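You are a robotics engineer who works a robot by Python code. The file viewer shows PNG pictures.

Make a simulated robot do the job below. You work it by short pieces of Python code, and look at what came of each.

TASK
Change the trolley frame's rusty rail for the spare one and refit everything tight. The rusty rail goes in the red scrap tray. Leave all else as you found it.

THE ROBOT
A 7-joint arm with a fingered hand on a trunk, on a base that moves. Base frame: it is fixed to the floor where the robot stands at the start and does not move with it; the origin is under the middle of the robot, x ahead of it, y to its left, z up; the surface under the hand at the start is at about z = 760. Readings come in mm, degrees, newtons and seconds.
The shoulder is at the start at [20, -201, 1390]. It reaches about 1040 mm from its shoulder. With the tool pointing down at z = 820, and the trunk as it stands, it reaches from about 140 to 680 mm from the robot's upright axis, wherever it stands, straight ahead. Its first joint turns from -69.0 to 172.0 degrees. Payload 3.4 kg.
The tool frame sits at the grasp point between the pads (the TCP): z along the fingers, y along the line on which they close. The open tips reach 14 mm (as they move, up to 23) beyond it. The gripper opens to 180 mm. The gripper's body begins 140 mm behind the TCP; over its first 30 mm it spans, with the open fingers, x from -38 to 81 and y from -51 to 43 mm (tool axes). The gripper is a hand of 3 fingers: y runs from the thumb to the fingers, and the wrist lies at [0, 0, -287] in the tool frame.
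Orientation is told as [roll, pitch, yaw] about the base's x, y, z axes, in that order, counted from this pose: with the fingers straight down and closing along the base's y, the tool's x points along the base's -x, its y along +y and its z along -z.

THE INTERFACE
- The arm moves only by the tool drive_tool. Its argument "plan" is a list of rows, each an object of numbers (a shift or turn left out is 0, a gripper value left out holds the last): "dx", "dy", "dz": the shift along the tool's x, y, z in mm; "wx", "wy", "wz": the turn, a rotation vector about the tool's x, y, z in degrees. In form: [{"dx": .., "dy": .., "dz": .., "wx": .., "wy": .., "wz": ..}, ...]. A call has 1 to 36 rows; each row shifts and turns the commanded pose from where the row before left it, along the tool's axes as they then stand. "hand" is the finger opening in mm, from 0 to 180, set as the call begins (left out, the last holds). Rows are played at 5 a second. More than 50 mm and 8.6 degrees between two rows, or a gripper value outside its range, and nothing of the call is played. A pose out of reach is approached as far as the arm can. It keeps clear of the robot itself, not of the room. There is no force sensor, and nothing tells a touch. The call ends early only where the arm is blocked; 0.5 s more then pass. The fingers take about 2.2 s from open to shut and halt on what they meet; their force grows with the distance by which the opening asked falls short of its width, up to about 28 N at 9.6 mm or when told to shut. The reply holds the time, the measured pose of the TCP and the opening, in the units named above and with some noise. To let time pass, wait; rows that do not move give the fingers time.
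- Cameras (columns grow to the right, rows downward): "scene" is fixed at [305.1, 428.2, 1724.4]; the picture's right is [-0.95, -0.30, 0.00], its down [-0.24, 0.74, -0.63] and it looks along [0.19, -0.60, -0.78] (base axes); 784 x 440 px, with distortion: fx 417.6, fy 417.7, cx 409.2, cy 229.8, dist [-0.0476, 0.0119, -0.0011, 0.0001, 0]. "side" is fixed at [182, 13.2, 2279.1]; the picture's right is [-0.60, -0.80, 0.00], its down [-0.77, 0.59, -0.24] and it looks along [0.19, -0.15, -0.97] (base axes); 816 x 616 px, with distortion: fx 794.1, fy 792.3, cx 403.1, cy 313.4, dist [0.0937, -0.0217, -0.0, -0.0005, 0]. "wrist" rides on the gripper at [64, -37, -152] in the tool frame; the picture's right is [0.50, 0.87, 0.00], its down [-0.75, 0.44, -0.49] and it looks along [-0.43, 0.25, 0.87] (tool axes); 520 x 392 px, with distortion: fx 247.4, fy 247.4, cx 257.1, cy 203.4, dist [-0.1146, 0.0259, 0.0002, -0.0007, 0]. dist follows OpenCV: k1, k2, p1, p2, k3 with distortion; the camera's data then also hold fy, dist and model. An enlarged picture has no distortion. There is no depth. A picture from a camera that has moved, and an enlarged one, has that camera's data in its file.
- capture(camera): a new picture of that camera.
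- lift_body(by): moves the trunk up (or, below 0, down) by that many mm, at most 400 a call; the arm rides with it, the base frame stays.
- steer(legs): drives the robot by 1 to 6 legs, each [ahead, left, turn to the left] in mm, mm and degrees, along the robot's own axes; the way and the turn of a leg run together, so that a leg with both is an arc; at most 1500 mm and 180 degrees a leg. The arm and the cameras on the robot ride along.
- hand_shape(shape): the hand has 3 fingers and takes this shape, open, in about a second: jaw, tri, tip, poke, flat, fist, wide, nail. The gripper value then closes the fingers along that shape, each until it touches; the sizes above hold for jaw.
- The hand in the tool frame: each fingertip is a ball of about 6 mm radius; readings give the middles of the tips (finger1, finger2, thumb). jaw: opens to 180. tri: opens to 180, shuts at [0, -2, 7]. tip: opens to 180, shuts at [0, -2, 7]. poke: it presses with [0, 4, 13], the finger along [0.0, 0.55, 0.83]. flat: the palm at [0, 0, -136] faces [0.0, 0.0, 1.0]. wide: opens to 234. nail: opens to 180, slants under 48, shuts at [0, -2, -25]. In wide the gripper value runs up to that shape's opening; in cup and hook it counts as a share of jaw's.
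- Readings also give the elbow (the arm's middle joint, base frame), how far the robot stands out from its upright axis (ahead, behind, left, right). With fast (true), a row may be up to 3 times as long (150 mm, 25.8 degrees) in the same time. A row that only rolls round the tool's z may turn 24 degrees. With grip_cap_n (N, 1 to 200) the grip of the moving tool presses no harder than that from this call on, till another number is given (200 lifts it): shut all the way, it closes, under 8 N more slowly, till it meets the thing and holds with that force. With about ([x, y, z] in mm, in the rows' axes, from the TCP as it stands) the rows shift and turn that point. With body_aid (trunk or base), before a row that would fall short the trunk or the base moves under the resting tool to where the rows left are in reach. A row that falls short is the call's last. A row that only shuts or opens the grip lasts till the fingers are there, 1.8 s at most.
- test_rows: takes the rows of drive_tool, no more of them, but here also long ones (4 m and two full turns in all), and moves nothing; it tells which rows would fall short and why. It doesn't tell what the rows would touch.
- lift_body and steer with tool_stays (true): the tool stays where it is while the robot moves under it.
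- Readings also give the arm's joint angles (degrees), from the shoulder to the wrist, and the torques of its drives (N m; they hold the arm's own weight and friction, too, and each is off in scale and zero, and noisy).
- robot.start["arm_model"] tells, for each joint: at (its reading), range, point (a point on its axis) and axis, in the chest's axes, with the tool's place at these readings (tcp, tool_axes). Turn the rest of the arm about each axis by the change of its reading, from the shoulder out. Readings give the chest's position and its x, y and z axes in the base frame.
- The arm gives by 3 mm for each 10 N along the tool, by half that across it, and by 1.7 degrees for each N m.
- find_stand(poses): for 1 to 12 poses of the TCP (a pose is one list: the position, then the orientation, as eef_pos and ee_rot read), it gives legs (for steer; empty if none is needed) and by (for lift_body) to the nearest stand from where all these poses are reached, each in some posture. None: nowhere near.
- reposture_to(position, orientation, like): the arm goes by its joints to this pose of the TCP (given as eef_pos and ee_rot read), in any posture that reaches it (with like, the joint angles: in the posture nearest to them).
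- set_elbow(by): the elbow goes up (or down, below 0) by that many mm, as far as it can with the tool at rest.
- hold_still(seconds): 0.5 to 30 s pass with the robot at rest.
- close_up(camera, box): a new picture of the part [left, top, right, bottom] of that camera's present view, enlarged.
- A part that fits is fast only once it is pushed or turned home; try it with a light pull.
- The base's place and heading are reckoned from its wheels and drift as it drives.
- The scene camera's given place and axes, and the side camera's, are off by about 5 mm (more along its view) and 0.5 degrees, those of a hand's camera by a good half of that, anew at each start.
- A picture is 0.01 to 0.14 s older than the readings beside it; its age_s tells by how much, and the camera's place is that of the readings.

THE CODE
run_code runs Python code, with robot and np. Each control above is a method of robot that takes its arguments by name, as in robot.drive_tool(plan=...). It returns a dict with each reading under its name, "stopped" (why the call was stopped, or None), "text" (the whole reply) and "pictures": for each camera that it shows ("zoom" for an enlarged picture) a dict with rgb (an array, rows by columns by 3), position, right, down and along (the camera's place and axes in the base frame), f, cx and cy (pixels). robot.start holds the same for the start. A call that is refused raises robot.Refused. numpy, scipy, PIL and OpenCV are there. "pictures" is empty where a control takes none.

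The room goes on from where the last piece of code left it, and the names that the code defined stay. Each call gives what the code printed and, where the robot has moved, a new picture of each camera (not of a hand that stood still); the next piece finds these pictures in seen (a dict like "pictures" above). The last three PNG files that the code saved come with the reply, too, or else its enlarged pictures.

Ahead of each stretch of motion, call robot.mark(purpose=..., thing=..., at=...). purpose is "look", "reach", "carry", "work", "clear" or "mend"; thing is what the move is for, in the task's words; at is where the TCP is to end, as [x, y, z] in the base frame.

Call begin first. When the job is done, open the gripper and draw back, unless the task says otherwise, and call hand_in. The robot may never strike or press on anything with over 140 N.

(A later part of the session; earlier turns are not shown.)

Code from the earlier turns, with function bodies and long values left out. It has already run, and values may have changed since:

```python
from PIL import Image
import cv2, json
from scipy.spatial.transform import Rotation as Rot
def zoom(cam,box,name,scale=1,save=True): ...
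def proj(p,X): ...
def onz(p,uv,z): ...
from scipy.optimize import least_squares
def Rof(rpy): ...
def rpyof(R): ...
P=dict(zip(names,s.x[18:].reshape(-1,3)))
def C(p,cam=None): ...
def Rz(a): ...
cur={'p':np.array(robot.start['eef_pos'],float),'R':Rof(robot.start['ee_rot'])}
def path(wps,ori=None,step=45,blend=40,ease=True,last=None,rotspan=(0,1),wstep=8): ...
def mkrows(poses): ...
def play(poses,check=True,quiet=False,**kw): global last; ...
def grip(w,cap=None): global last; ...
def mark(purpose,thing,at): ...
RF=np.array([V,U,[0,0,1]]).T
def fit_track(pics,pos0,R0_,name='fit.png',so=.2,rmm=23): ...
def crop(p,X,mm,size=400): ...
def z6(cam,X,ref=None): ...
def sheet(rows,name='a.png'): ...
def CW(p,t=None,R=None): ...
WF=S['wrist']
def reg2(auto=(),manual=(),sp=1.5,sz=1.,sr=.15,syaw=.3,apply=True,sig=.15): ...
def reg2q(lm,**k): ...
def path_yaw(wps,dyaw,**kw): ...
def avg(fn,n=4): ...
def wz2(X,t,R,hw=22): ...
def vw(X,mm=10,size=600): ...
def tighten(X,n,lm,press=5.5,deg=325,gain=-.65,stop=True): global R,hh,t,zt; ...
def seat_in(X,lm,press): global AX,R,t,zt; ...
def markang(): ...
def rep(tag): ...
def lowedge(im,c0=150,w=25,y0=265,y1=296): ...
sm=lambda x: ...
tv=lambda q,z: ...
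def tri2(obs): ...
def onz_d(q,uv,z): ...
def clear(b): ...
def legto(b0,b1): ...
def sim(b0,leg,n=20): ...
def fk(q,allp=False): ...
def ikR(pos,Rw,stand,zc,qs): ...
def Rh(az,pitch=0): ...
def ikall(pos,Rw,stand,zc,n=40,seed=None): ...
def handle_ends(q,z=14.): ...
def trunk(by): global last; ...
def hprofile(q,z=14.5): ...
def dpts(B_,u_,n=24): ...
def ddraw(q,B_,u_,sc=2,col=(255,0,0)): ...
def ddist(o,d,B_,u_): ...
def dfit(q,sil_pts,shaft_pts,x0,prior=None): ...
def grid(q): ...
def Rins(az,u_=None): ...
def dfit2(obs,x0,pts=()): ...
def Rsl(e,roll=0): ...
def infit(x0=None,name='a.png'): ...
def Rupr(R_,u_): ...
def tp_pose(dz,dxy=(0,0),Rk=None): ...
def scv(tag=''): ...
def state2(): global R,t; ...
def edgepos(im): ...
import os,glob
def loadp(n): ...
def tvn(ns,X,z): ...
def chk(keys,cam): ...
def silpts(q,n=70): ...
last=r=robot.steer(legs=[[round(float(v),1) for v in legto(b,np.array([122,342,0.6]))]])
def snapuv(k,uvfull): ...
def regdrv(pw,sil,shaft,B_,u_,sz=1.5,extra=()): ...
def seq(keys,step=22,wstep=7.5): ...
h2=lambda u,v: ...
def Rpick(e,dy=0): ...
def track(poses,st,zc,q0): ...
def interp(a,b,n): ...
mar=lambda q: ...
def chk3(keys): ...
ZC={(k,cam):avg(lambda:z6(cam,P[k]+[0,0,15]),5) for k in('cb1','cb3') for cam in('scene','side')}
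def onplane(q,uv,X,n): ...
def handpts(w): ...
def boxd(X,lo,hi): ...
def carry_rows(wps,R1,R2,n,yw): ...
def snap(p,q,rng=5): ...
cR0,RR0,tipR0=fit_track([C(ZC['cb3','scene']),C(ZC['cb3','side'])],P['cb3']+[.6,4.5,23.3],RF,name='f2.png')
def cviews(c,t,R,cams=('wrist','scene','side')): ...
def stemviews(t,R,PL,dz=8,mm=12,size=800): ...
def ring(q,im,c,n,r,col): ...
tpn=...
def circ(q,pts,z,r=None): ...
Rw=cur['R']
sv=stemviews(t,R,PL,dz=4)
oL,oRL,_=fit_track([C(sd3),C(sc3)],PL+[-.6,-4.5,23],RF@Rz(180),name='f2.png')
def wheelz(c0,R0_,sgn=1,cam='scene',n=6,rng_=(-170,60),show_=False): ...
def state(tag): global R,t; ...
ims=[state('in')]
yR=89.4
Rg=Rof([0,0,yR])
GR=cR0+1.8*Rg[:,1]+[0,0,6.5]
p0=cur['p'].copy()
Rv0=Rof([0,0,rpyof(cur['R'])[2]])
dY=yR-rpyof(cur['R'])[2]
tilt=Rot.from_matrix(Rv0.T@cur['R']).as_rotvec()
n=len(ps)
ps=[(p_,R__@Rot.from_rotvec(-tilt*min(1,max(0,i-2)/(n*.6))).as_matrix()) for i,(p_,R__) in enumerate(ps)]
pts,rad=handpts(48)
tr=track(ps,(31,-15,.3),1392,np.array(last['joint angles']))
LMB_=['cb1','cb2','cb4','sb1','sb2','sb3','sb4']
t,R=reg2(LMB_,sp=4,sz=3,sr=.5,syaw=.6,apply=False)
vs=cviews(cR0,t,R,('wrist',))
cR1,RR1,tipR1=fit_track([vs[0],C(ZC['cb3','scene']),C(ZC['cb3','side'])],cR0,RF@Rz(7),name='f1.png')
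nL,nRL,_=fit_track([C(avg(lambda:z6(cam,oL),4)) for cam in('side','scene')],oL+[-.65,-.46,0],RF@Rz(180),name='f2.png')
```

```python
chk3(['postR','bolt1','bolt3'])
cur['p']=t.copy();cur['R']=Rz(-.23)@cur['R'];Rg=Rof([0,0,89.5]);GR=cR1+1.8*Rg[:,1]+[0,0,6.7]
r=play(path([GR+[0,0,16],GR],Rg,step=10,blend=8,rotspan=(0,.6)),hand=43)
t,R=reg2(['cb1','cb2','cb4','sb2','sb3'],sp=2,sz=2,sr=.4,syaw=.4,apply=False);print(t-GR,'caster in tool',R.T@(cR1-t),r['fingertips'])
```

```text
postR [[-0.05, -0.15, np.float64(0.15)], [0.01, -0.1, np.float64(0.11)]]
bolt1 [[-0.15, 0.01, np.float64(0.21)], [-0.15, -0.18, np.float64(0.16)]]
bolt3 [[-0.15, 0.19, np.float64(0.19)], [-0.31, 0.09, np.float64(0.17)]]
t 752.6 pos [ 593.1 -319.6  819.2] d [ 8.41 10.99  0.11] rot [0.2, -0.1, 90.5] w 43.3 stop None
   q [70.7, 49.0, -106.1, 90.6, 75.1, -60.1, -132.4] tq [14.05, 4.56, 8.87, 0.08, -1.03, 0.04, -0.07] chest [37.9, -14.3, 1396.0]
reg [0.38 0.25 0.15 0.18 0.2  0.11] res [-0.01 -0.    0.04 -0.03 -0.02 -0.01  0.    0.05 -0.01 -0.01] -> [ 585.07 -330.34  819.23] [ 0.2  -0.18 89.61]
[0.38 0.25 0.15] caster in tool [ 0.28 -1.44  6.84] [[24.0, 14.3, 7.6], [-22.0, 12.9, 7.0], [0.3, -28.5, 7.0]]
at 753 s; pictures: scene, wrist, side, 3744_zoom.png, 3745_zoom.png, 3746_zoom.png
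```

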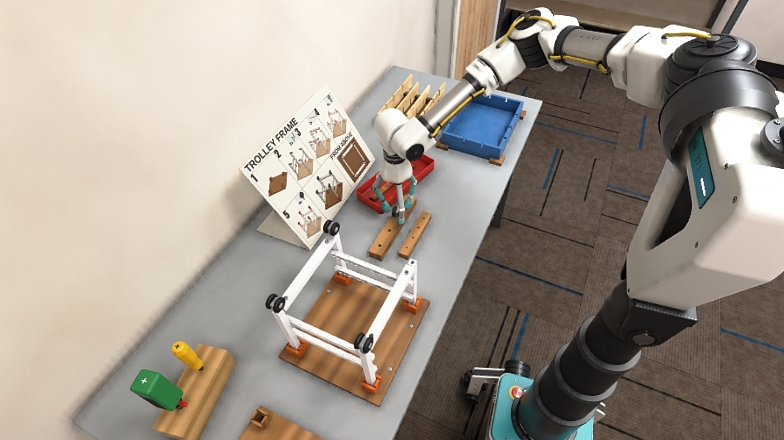

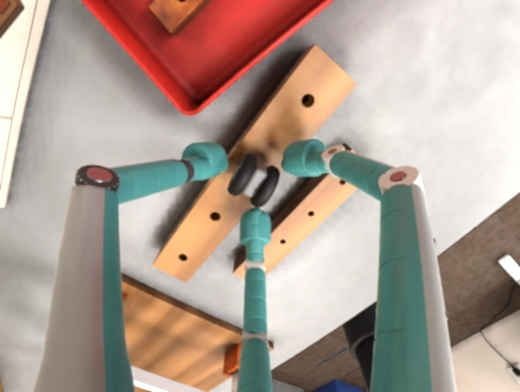

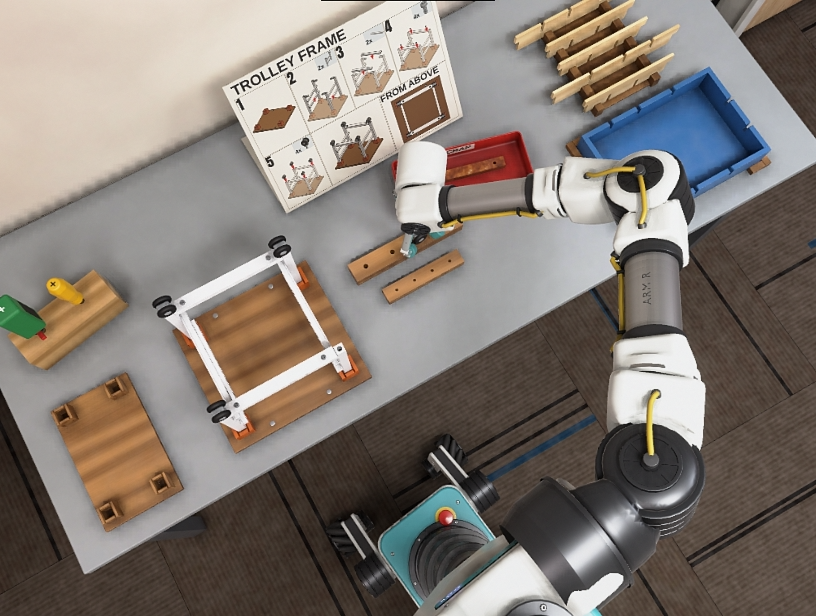

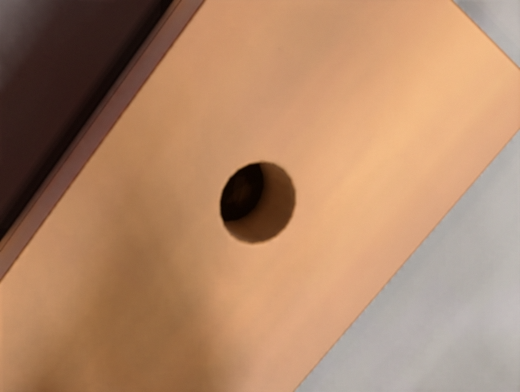

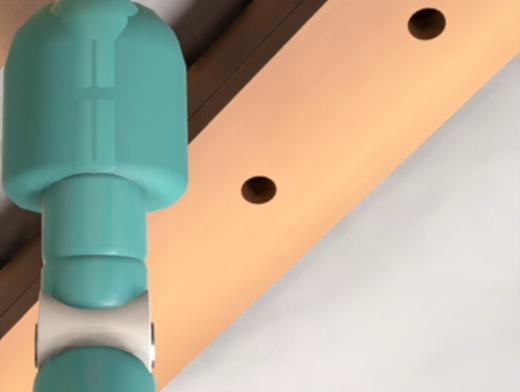

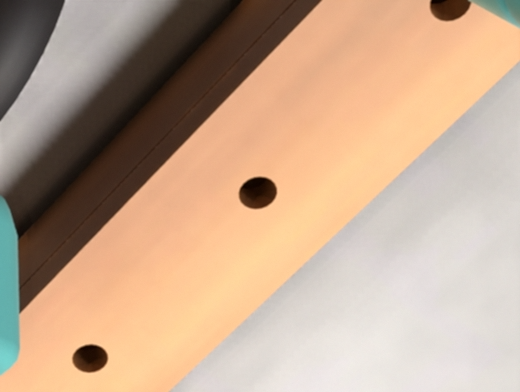

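```python
P['postR']=P['postR']+[0,-.12,0]
r=grip(28.5)
mark('carry','the right caster back to its post',P['postR']+[0,0,48])
p0=cur['p'].copy()
r=play([(p0+[0,0,z],Rg) for z in(2,6,12,19,26,32,35)]);print(r['fingertips'])
t,R=reg2q(['cb1','cb2','cb4','sb2','sb3'],sp=2,sz=2,sr=.4,syaw=.4)
c0=cR1+[0,0,35];vs=cviews(c0,t,R);c_,R_,tp=fit_track(vs,c0,RR1,name='f1.png');print(t-cur['p'],'in tool',R.T@(c_-t),R.T@(tp-t))
sheet([[crop(v,c_+[0,0,-15],32,640)['rgb'] for v in vs]],'a.png')
```

```text
t 753.8 pos [ 592.8 -319.5  818.8] d [ 8.11 11.09 -0.29] rot [0.3, -0.1, 90.6] w 33.8 stop None
   q [70.7, 49.0, -106.2, 90.6, 75.1, -60.1, -132.5] tq [14.83, 4.57, 9.34, 0.16, -1.12, 0.03, -0.02] chest [37.8, -14.2, 1396.0]
   tips [[19.8, 9.7, 6.2], [-18.8, 9.7, 6.1], [-0.5, -17.8, 4.7]]
t 755.8 pos [ 592.1 -320.4  853.9] d [ 7.41 10.19 -0.19] rot [0.2, -0.1, 90.6] w 33.7 stop None
   q [74.8, 51.3, -106.7, 94.8, 76.7, -62.8, -131.7] tq [14.8, 4.75, 9.48, 0.27, -0.85, -0.17, -0.07] chest [37.6, -15.2, 1392.5]
[[18.8, 10.2, 6.2], [-18.8, 9.7, 6.1], [-0.5, -16.8, 5.1]]
centre [ 585.93 -331.4   848.65] rot [-0.78 -3.21 -0.37] tip [ 588.01 -336.56  808.69] axis [-0.05  0.02  1.  ] offs [-0.01 -0.04 -0.08 -0.2   0.    0.16] med 0.09 n [(185, 224), (167, 195), (59, 249)]
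[ 0.42 -0.37  0.17] in tool [ 0.45 -0.84  5.6 ] [ 5.7  -3.09 45.54]
at 756 s; pictures: scene, wrist, side, f1.png, a.png
```

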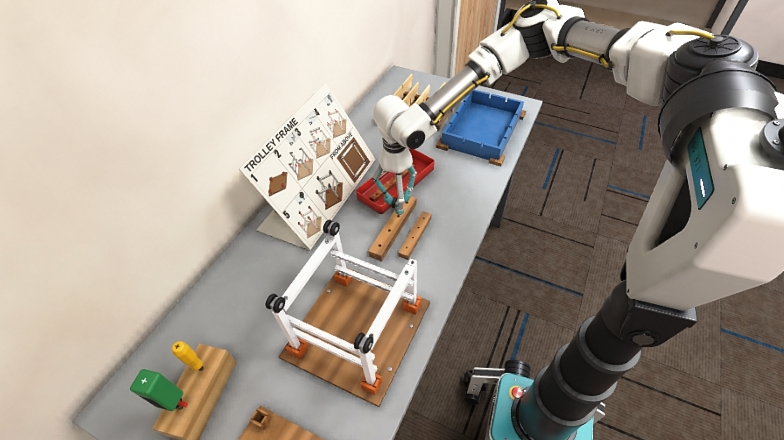

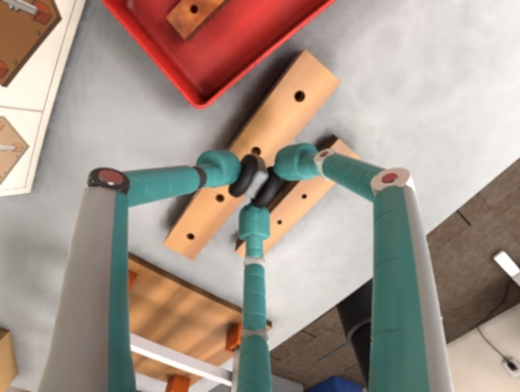

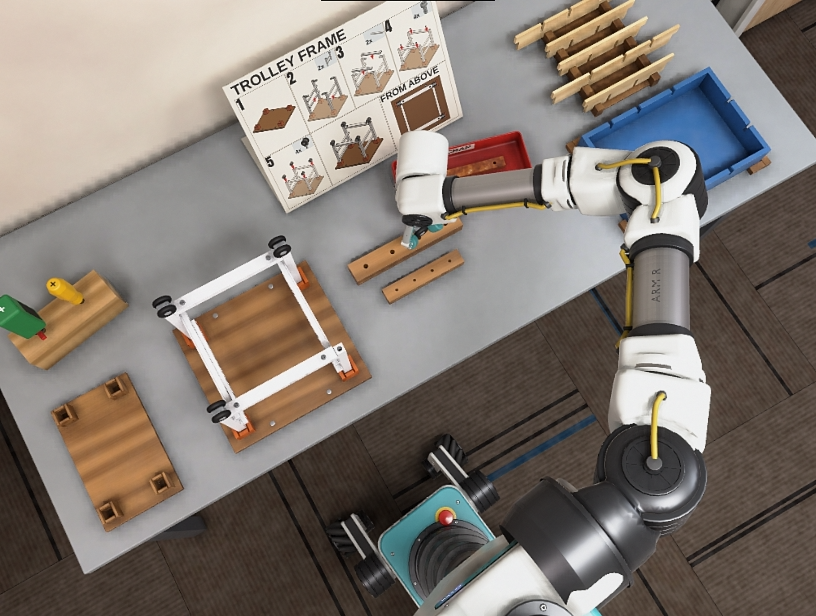

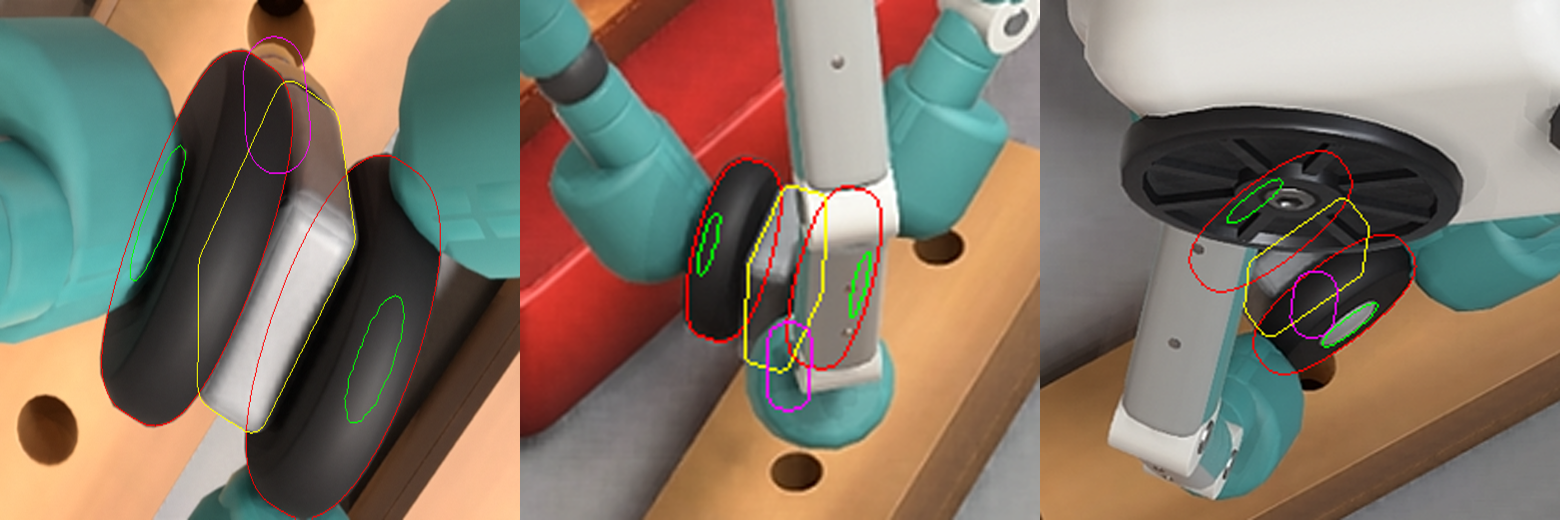

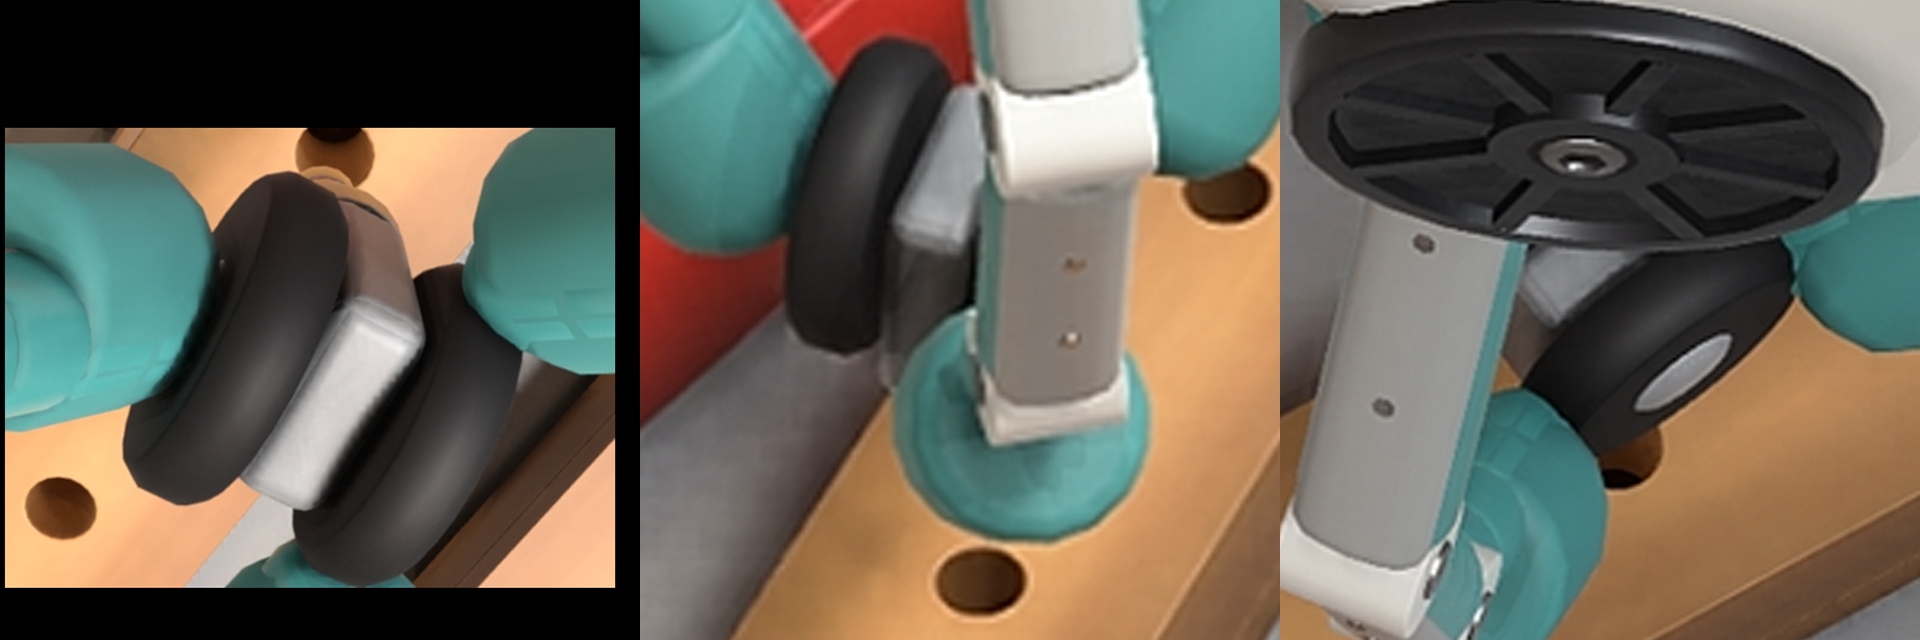

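```python
R_=R_@Rot.from_euler('x',1.,degrees=True).as_matrix();tp=c_+R_@[0,-4.5,-40.1]
cur['p']=t.copy();Rih=R.T@R_;tipH=R.T@(tp-t);cH=R.T@(c_-t);print(tipH)
dRr=R@cur['R'].T;cur['R']=R.copy()
Rw=RF@Rih.T;PL=P['postR'];T7=PL+[0,0,8]-Rw@tipH;print(rpyof(Rw),T7)
ps=path([[565,-290,1010],[480,-105,1070],T7+[0,-2,25],T7+[-1,0,0]],Rw,step=34,blend=[100,35,14],rotspan=(.1,.85),wstep=7)
pts,rad=handpts(33)
print([((p_+R__@tipH).round().tolist(),round((boxd(p_+pts@R__.T,[440,-100,775],[705,165,976])-rad).min())) for p_,R__ in ps])
r=play(ps);print(r['fingertips'])
LML=['bolt1','bolt2','bolt3','cb1','cb2','cb3','cb4','sb1','sb2','sb3','sb4']
t,R=reg2(LML,sp=4,sz=3,sr=.5,syaw=.6,apply=False);print(t-cur['p'])
sv=stemviews(t,R,PL);ims=[]
for q in sv:
    im=q['rgb'].copy();ring(q,im,PL,np.array([0,0,1.]),4.4,(255,0,0));tpn=t+R@tipH;n=(R@Rih)[:,2];ring(q,im,tpn+n*1.1,n,3.7,(0,255,0));ring(q,im,tpn+n*16.1,n,6.8,(0,255,255));ims.append(im)
sheet([ims],'a.png');print(tpn-PL)
vs=cviews(t+R@cH,t,R);sheet([[crop(v,PL+[0,0,28],34,640)['rgb'] for v in vs]],'b.png')
```

```text
[ 5.   -3.1  45.63]
[ 3.28 -0.08 82.94] [ 460.26  -61.29 1026.77]
[([586.0, -332.0, 821.0], 158), ([583.0, -326.0, 847.0], 151), ([579.0, -317.0, 879.0], 143), ([573.0, -307.0, 910.0], 139), ([565.0, -291.0, 938.0], 135), ([555.0, -269.0, 961.0], 126), ([542.0, -243.0, 978.0], 112), ([529.0, -215.0, 990.0], 94), ([516.0, -186.0, 1000.0], 79), ([502.0, -157.0, 1009.0], 72), ([488.0, -128.0, 1018.0], 75), ([474.0, -98.0, 1018.0], 73), ([463.0, -74.0, 1007.0], 62), ([460.0, -67.0, 991.0], 45), ([459.0, -66.0, 981.0], 36)]
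t 759.6 pos [ 464.9  -52.1 1025. ] d [ 5.64  9.19 -1.77] rot [3.6, 0.0, 84.0] w 32.4 stop None
   q [87.5, 35.6, -99.7, 125.5, 85.2, -81.9, -83.1] tq [13.84, 0.99, 9.67, 0.11, -1.11, 0.04, -0.08] chest [37.9, -12.0, 1390.7]
[[19.2, 11.5, 6.5], [-19.0, 11.1, 6.4], [0.0, -17.0, 6.3]]
bad bolt1 1.27
bad bolt2 0.7
bad bolt3 1.88
skip cb1
skip cb2
skip cb3
skip cb4
skip sb1
skip sb2
skip sb3
skip sb4
Traceback (most recent call last):
  File "code409", line 10, in <module>
    t,R=reg2(LML,sp=4,sz=3,sr=.5,syaw=.6,apply=False);print(t-cur['p'])
        ~~~~^^^^^^^^^^^^^^^^^^^^^^^^^^^^^^^^^^^^^^^^^
  File "code60", line 19, in reg2
    s=least_squares(f,np.zeros(6));t,R=pose(s.x);print('reg',s.x,'res',(s.fun[:-6]*sig).round(2),'->',t,rpyof(R))
  File "code60", line 18, in f
    return np.r_[rob(np.concatenate(r),3),x/[sp,sp,sz,sr,sr,syaw]]
                     ~~~~~~~~~~~~~~^^^
ValueError: need at least one array to concatenate
at 760 s; pictures: scene, wrist, side, 3764_zoom.png, 3765_zoom.png, 3766_zoom.png
```

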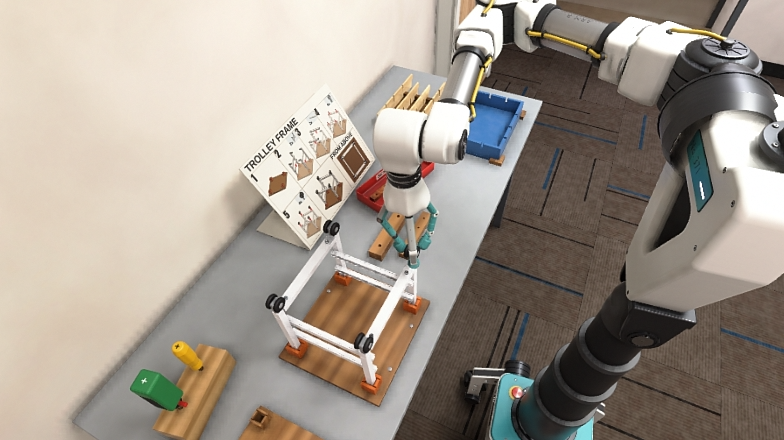

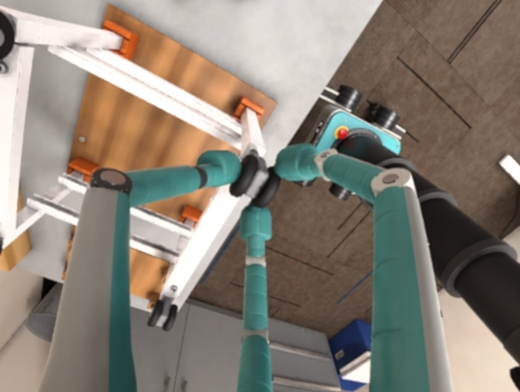

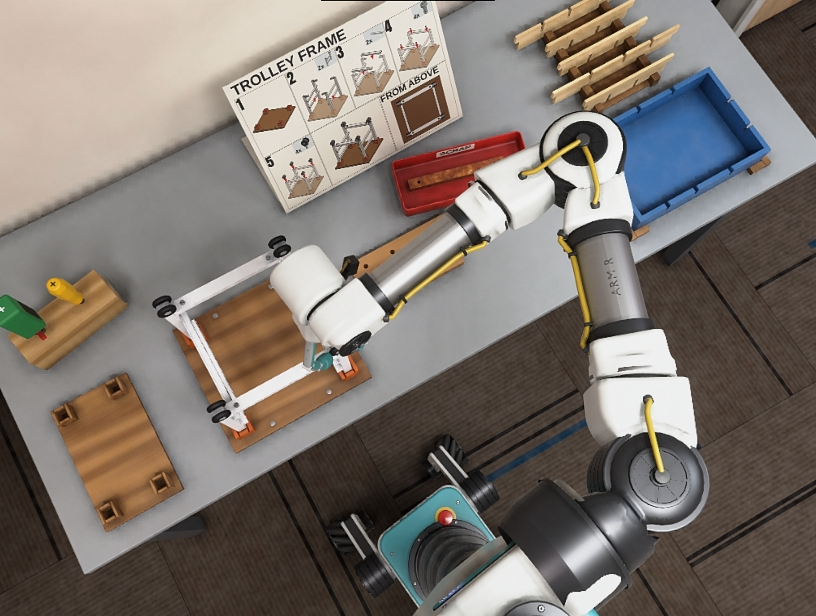

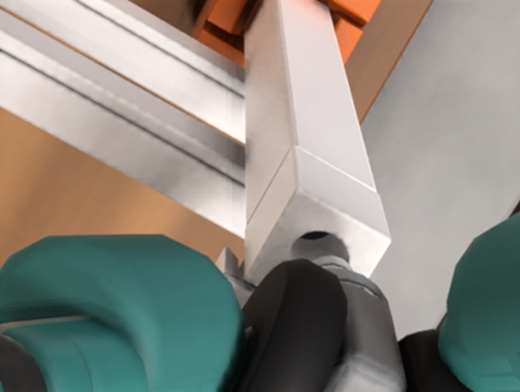

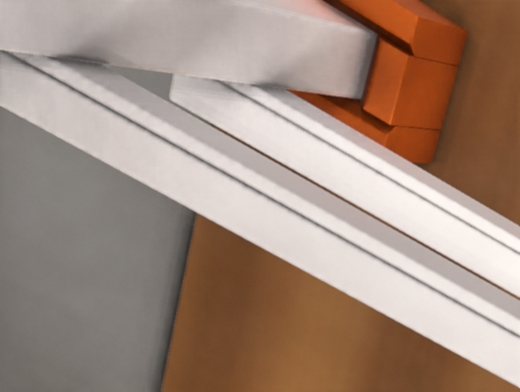

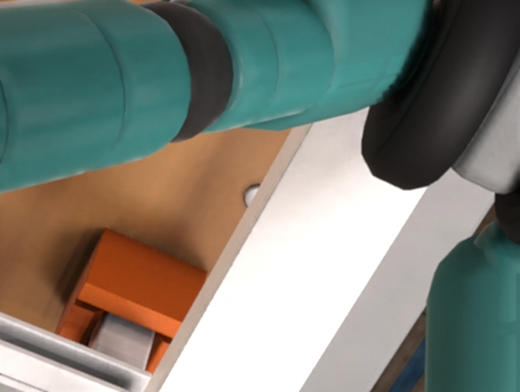

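```python
print({k:v.round(1).tolist() for k,v in P.items()})
t,R=cur['p']+[0,0,-1.5],cur['R'].copy()
pA=avg(lambda:wz2(PL+[0,0,8],t,R,22),4);pB=zoom('wrist',[150,272,194,305],'tmp',1,False);pC=zoom('wrist',[60,124,104,157],'tmp',1,False);pD=zoom('wrist',[0,50,44,83],'tmp',1,False)
sheet([[pA['rgb'],pB['rgb']],[pC['rgb'],pD['rgb']]],'a.png');Image.open('a.png').resize((1560,1176),Image.BICUBIC).save('a.png')
sheet([[crop(C(avg(lambda:z6(cam,PL+[0,0,30]),3)),PL+[0,0,30],36,700)['rgb'] for cam in('scene','side')]],'b.png')
qq=C(z6('side',[660,100,776]));Image.fromarray(qq['rgb']).save('c.png');print(onz(CW(pC,t,R),np.array([260,196.]),P['bolt2'][2]))
```

```text
{'blkc': [890.9, 201.2, 832.8], 'blkc2': [821.7, 195.8, 832.8], 'blkc3': [875.1, 390.4, 832.8], 'blkfoot': [821.7, 195.5, 762.7], 'bolt1': [447.2, -13.6, 775.4], 'bolt2': [685.4, -44.9, 775.5], 'bolt3': [463.2, 105.4, 775.5], 'cb1': [602.0, -215.9, 790.0], 'cb2': [594.1, -275.4, 790.0], 'cb3': [586.0, -334.9, 790.0], 'cb4': [578.5, -394.4, 790.0], 'gtop': [843.7, 334.6, 988.7], 'hubL': [475.7, 150.1, 996.1], 'hubR': [447.8, -60.3, 996.0], 'postR': [460.1, -66.3, 973.0], 'sb1': [528.7, -236.4, 782.2], 'sb2': [523.4, -276.1, 782.1], 'sb3': [518.2, -315.8, 782.1], 'sb4': [513.0, -355.4, 782.1], 'scFL': [683.5, 96.1, 977.2], 'scFR': [662.9, -62.6, 977.2], 'scL': [485.9, 122.8, 977.1], 'scR': [464.3, -35.9, 976.8], 'sp1': [395.9, -346.3, 775.6], 'sp2': [433.6, -501.9, 775.7], 'spfoot': [381.6, -328.9, 762.6], 'yhole': [852.0, 250.7, 832.7], 'ytop': [849.9, 248.7, 958.3], 'postL': [489.2, 152.1, 973.1], 'dtop': [853.0, 249.1, 1099.4], 'scL_tight': [485.9, 122.8, 977.1], 'pkL': [529.6, -236.9, 792.1], 'hR': [464.0, -36.1, 973.2], 'hL': [486.1, 122.5, 973.0]}
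[703.72  77.01 775.51]
at 760 s; pictures: a.png, b.png, c.png
```

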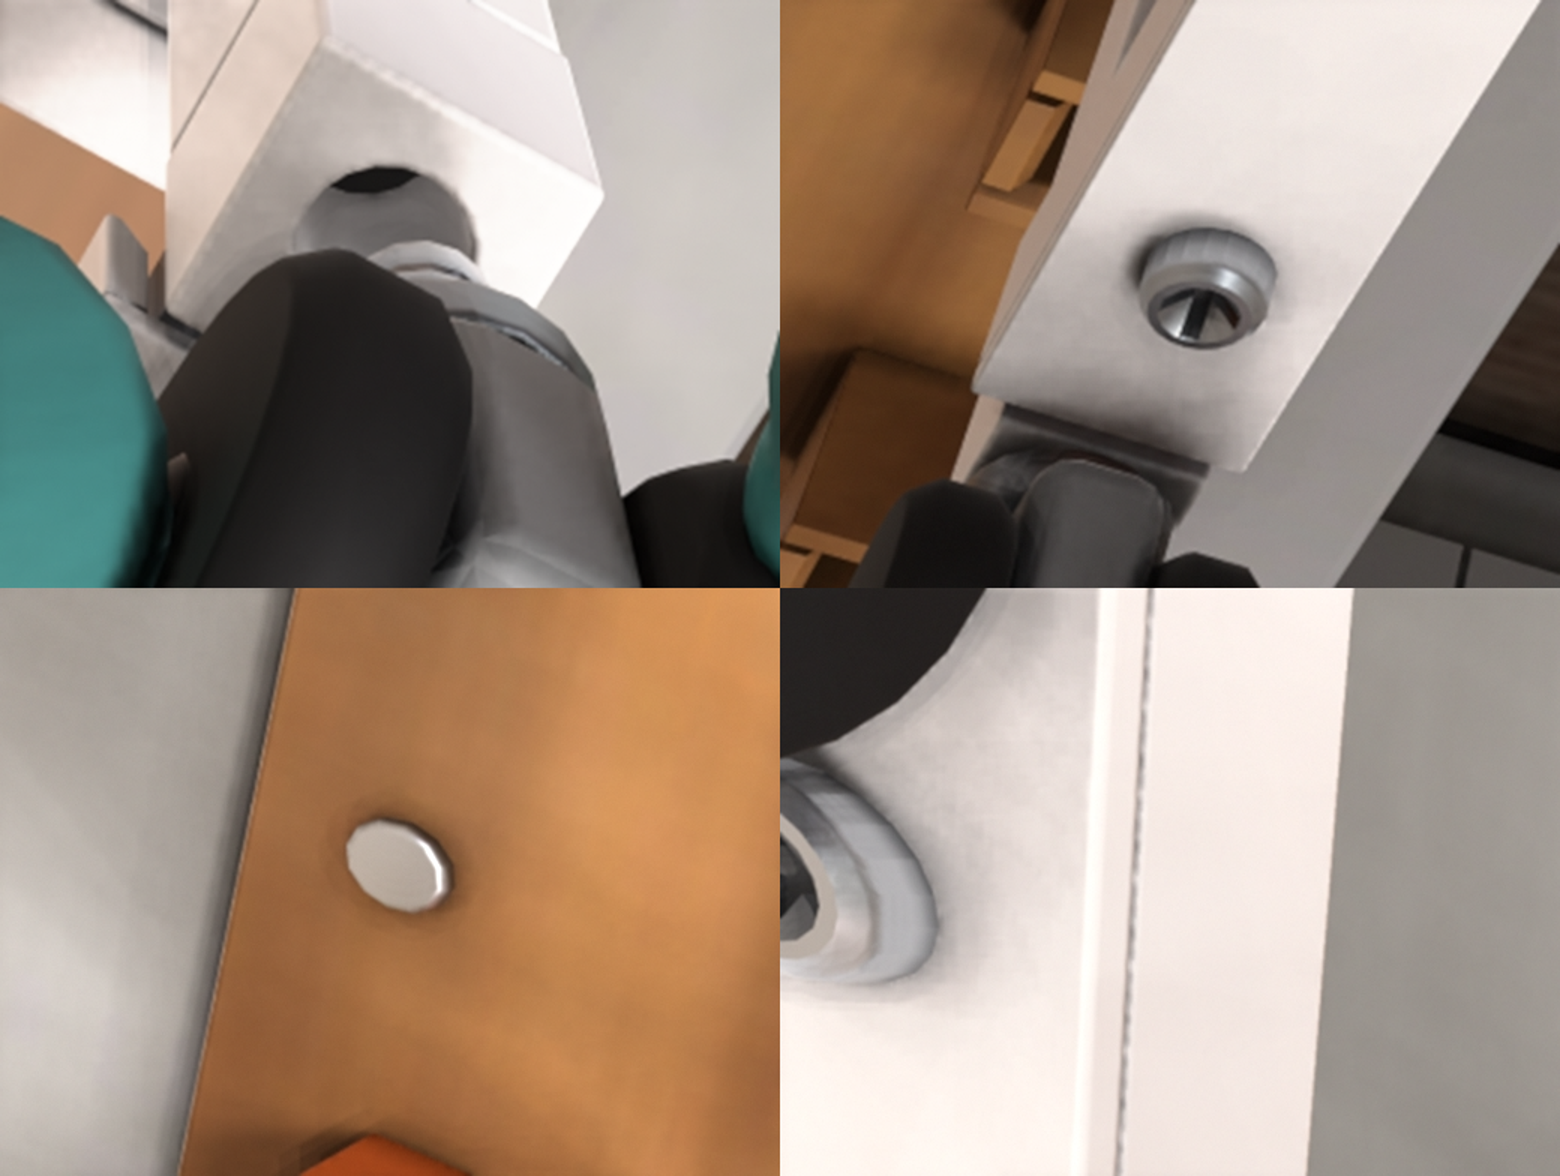

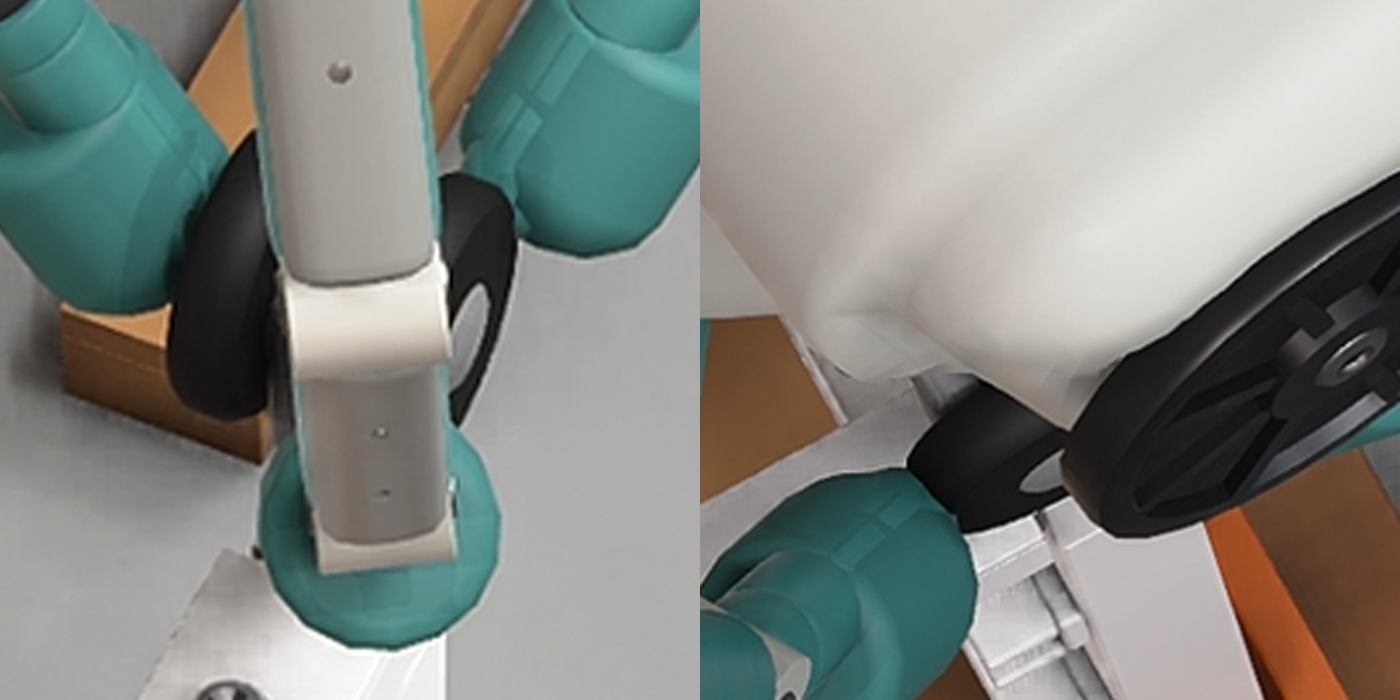

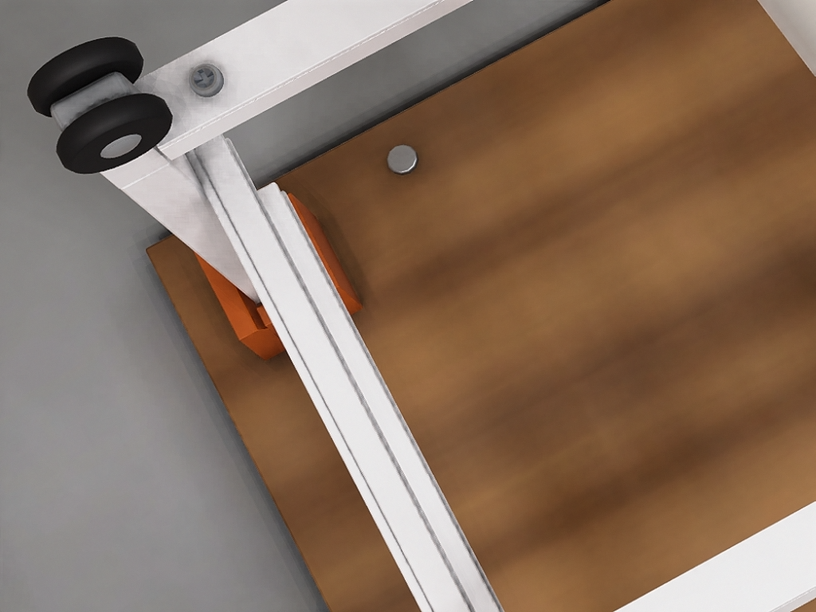

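```python
P['bolt4']=onz(qq,np.array([402,158.5]),775.5);print(P['bolt4'],P['bolt2']+P['bolt3']-P['bolt1'])
k15=lambda pts:(np.array(pts,float)+.5)/1.5-.5
rim=k15([(294,240),(303,208),(333,180),(380,165),(425,175),(462,205),(477,245)]);tw=k15([(368,258),(392,246),(422,240),(452,246),(472,260),(484,278)]);cw_=k15([(450,281),(485,286),(520,300),(560,330),(585,365)])
def holeuv(p,t,R,rim):
    q=CW(p,t,R);Q=np.array([onz(q,u,PL[2]) for u in rim])[:,:2];s=least_squares(lambda x:np.linalg.norm(Q-x,axis=1)-4.45,PL[:2]);return proj(q,np.r_[s.x,PL[2]])
SL=P['scL']+[-.6,-.5,0]
man=[('postR',pA,holeuv(pA,t,R,rim)),(SL,pB,k15([(417,318)])[0])]
t,R=reg2(['bolt4'],man,sp=4,sz=3,sr=.4,syaw=.5,sig=.2,apply=False);print(t-cur['p'],np.array(last['eef_pos'])-t)
q=CW(pA,t,R);tpn=t+R@tipH;print(tpn-PL,circ(q,rim,PL[2]),circ(q,rim,PL[2],4.45))
for dz in(-1,0,1): print(dz,circ(q,tw,tpn[2]+1.1+dz),circ(q,tw,tpn[2]+1.1+dz,3.6),circ(q,cw_,tpn[2]+16.1+dz,6.8))
vs=cviews(t+R@cH,t,R);c_,R_,tp=fit_track(vs[:2],t+R@cH,R@Rih,name='f1.png');print('in tool',R.T@(c_-t),R.T@(tp-t),'tip-hole',tp-PL)
```

```text
[701.07  73.89 775.5 ] [701.37  74.02 775.58]
reg [ 0.05  0.05 -3.93  0.1   0.19 -0.01] res [ 0.    0.02  0.03  0.   -0.03 -0.04] -> [ 459.31  -61.25 1022.84] [ 3.48 -0.15 82.93]
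[ 0.05  0.05 -3.93] [5.59 9.15 2.16]
[-1.11  0.13  4.06] (array([-0.02,  0.14]), np.float64(4.51), np.float64(0.08)) (array([0.  , 0.07]), 4.45, np.float64(0.1))
-1 (array([-1.89,  0.79]), np.float64(3.56), np.float64(0.06)) (array([-1.9 ,  0.83]), 3.6, np.float64(0.06)) (array([-2.29,  0.45]), 6.8, np.float64(0.04))
0 (array([-1.7 ,  0.46]), np.float64(3.54), np.float64(0.06)) (array([-1.71,  0.53]), 3.6, np.float64(0.06)) (array([-2.07,  0.14]), 6.8, np.float64(0.04))
1 (array([-1.51,  0.14]), np.float64(3.52), np.float64(0.06)) (array([-1.53,  0.22]), 3.6, np.float64(0.06)) (array([-1.86, -0.17]), 6.8, np.float64(0.04))
centre [ 459.52  -62.12 1017.61] rot [-15.97   0.7    0.45] tip [457.   -77.23 980.28] axis [0.05 0.27 0.96] offs [-0.08 -0.12  0.12  0.26] med 0.07 n [(212, 225), (105, 205)]
in tool [ 0.85 -0.63  5.19] [16.26 -2.25 42.45] tip-hole [ -3.15 -10.97   7.25]
at 760 s; pictures: f1.png
```

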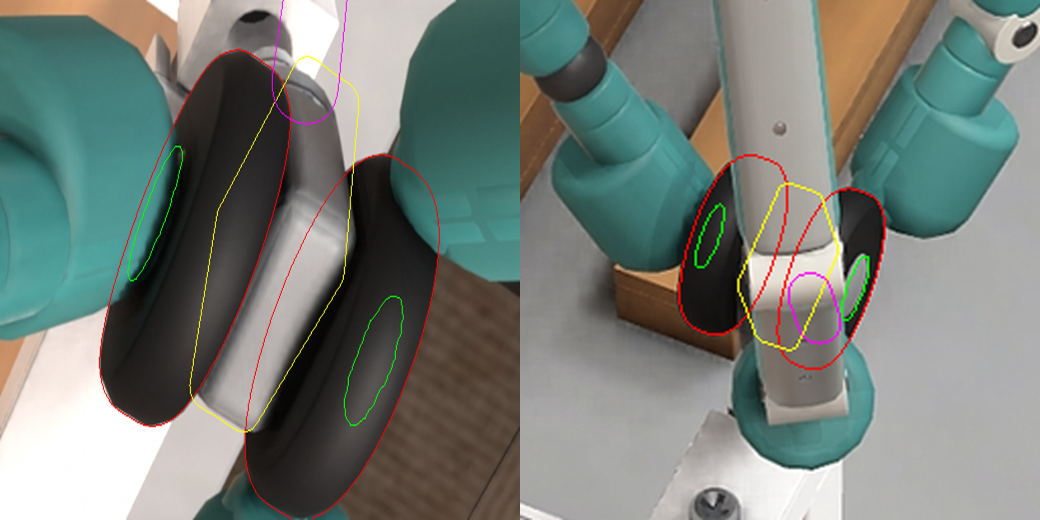

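```python
off=t-cur['p'];p0=cur['p'].copy();Rw=cur['R']
r=play([(p0+[1.,-.2,-1.2],Rw),(p0+[1.8,-.4,-3],Rw)]);print(r['fingertips'])
t=cur['p']+off
def lookR(dz=4):
    pA=avg(lambda:wz2(PL+[0,0,dz],t,R,14),4);c=proj(CW(WF,t,R),SL);pB=zoom('wrist',[c[0]-22,c[1]-16.6,c[0]+22,c[1]+16.6],'tmp',1,False)
    q=CW(pA,t,R);im=cv2.resize(q['rgb'],None,fx=2,fy=2,interpolation=cv2.INTER_CUBIC);Image.fromarray(im).save('a.png');return pA,pB
pA,pB=lookR()
```

```text
t 760.7 pos [ 465.   -52.  1022.3] d [ 3.94  9.69 -1.47] rot [3.6, 0.0, 83.9] w 31.8 stop None
   q [87.2, 35.5, -99.9, 125.3, 84.8, -81.7, -83.2] tq [13.9, -0.36, 9.7, 0.83, -1.13, -0.01, 0.02] chest [37.8, -12.0, 1390.7]
[[18.8, 11.1, 6.1], [-19.0, 11.1, 6.4], [-0.1, -18.1, 5.2]]
at 761 s; pictures: scene, wrist, side, a.png
```

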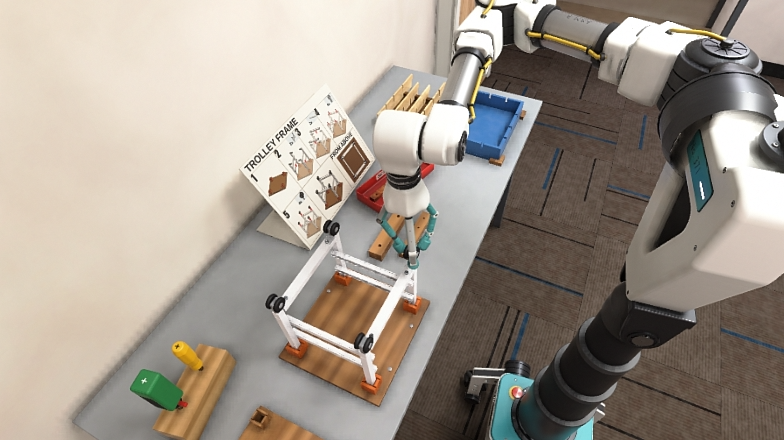

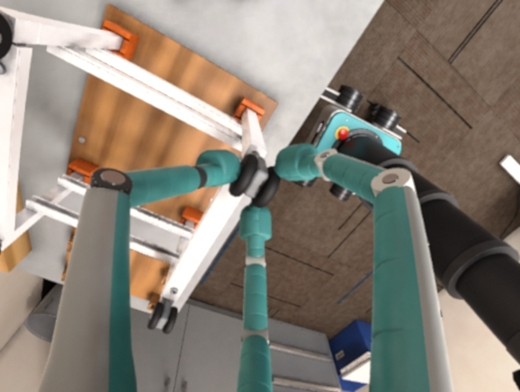

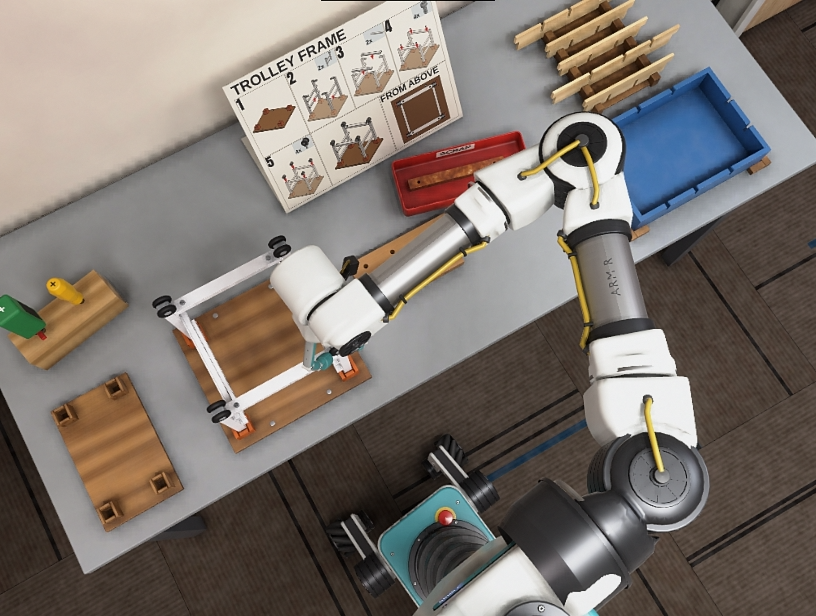

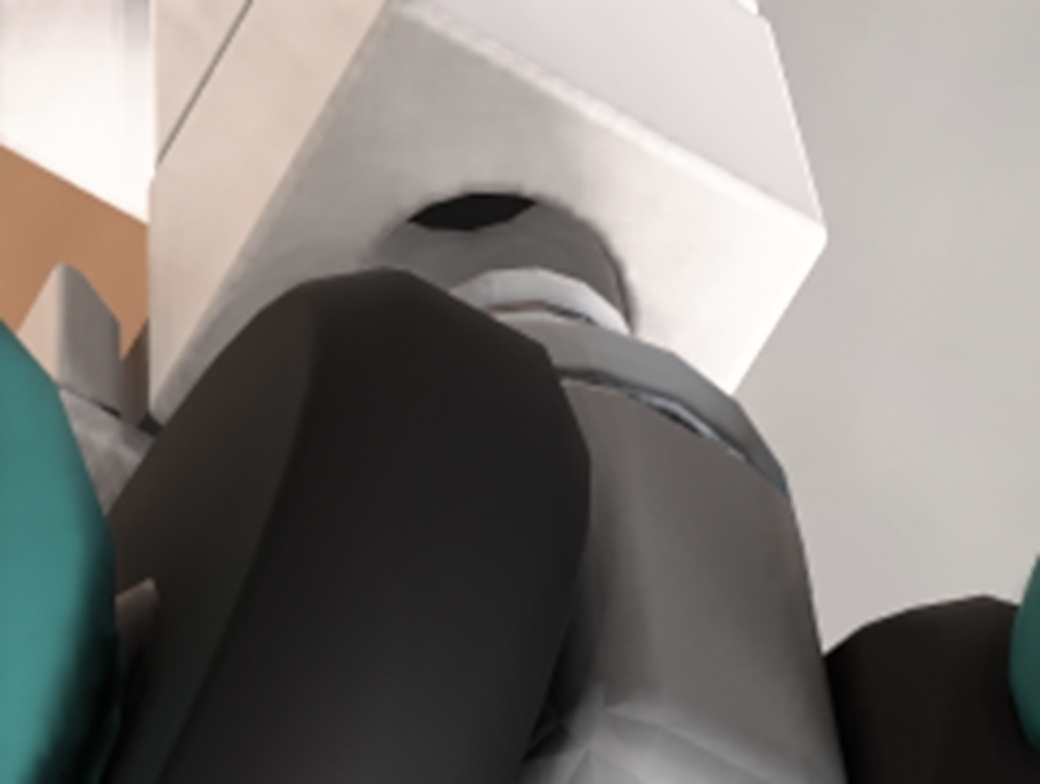

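```python
k2=lambda pts:(np.array(pts,float)+.5)/2-.5
def measR(rim,tw):
    global t,R
    man=[('postR',pA,holeuv(pA,t,R,k2(rim)))];sv_=cur['p'].copy();cur['p']=sv_+off
    t,R=reg2(['bolt4'],man,sp=3,sz=.3,sr=.15,syaw=.1,sig=.2,apply=False);cur['p']=sv_
    q=CW(pA,t,R);tz=(t+R@tipH)[2]+.3;print(t,tz-PL[2],circ(q,k2(rim),PL[2],4.45),circ(q,k2(tw),tz+1.1,3.6))
measR([(372,250),(408,220),(445,199),(490,191),(540,197),(590,226),(622,272),(635,325)],[(452,290),(485,273),(530,267),(570,277),(605,298),(628,328)])
```

```text
reg [-1.04  0.42 -0.05  0.02  0.11  0.04] res [ 0.02  0.02 -0.03 -0.03] -> [ 460.08  -61.23 1019.78] [ 3.39 -0.08 82.99]
[ 460.08  -61.23 1019.78] 1.3132693921363625 (array([-0.04,  0.02]), 4.45, np.float64(0.09)) (array([-1.12,  0.4 ]), 3.6, np.float64(0.04))
at 761 s; pictures: 3796_zoom.png
```

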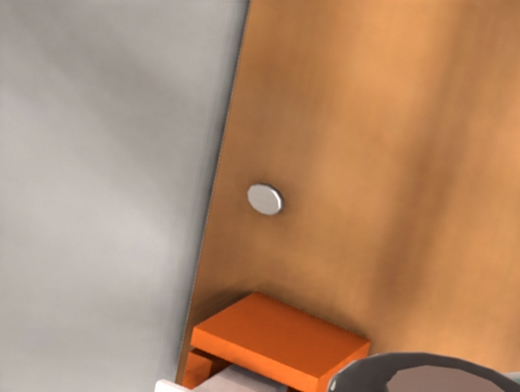

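```python
off=t-cur['p'];p0=cur['p'].copy()
r=play([(p0+[1.1,-.6,-.7],Rw)]);t=cur['p']+off
pA,pB=lookR()
```

```text
t 761.6 pos [ 463.9  -52.2 1021.7] d [ 1.74 10.09 -1.37] rot [3.6, 0.0, 83.9] w 32.6 stop None
   q [87.2, 35.5, -99.9, 125.1, 84.8, -81.7, -83.4] tq [14.04, -0.01, 10.0, 0.14, -0.99, -0.06, -0.05] chest [37.8, -12.0, 1390.7]
at 762 s; pictures: scene, wrist, side, a.png
```

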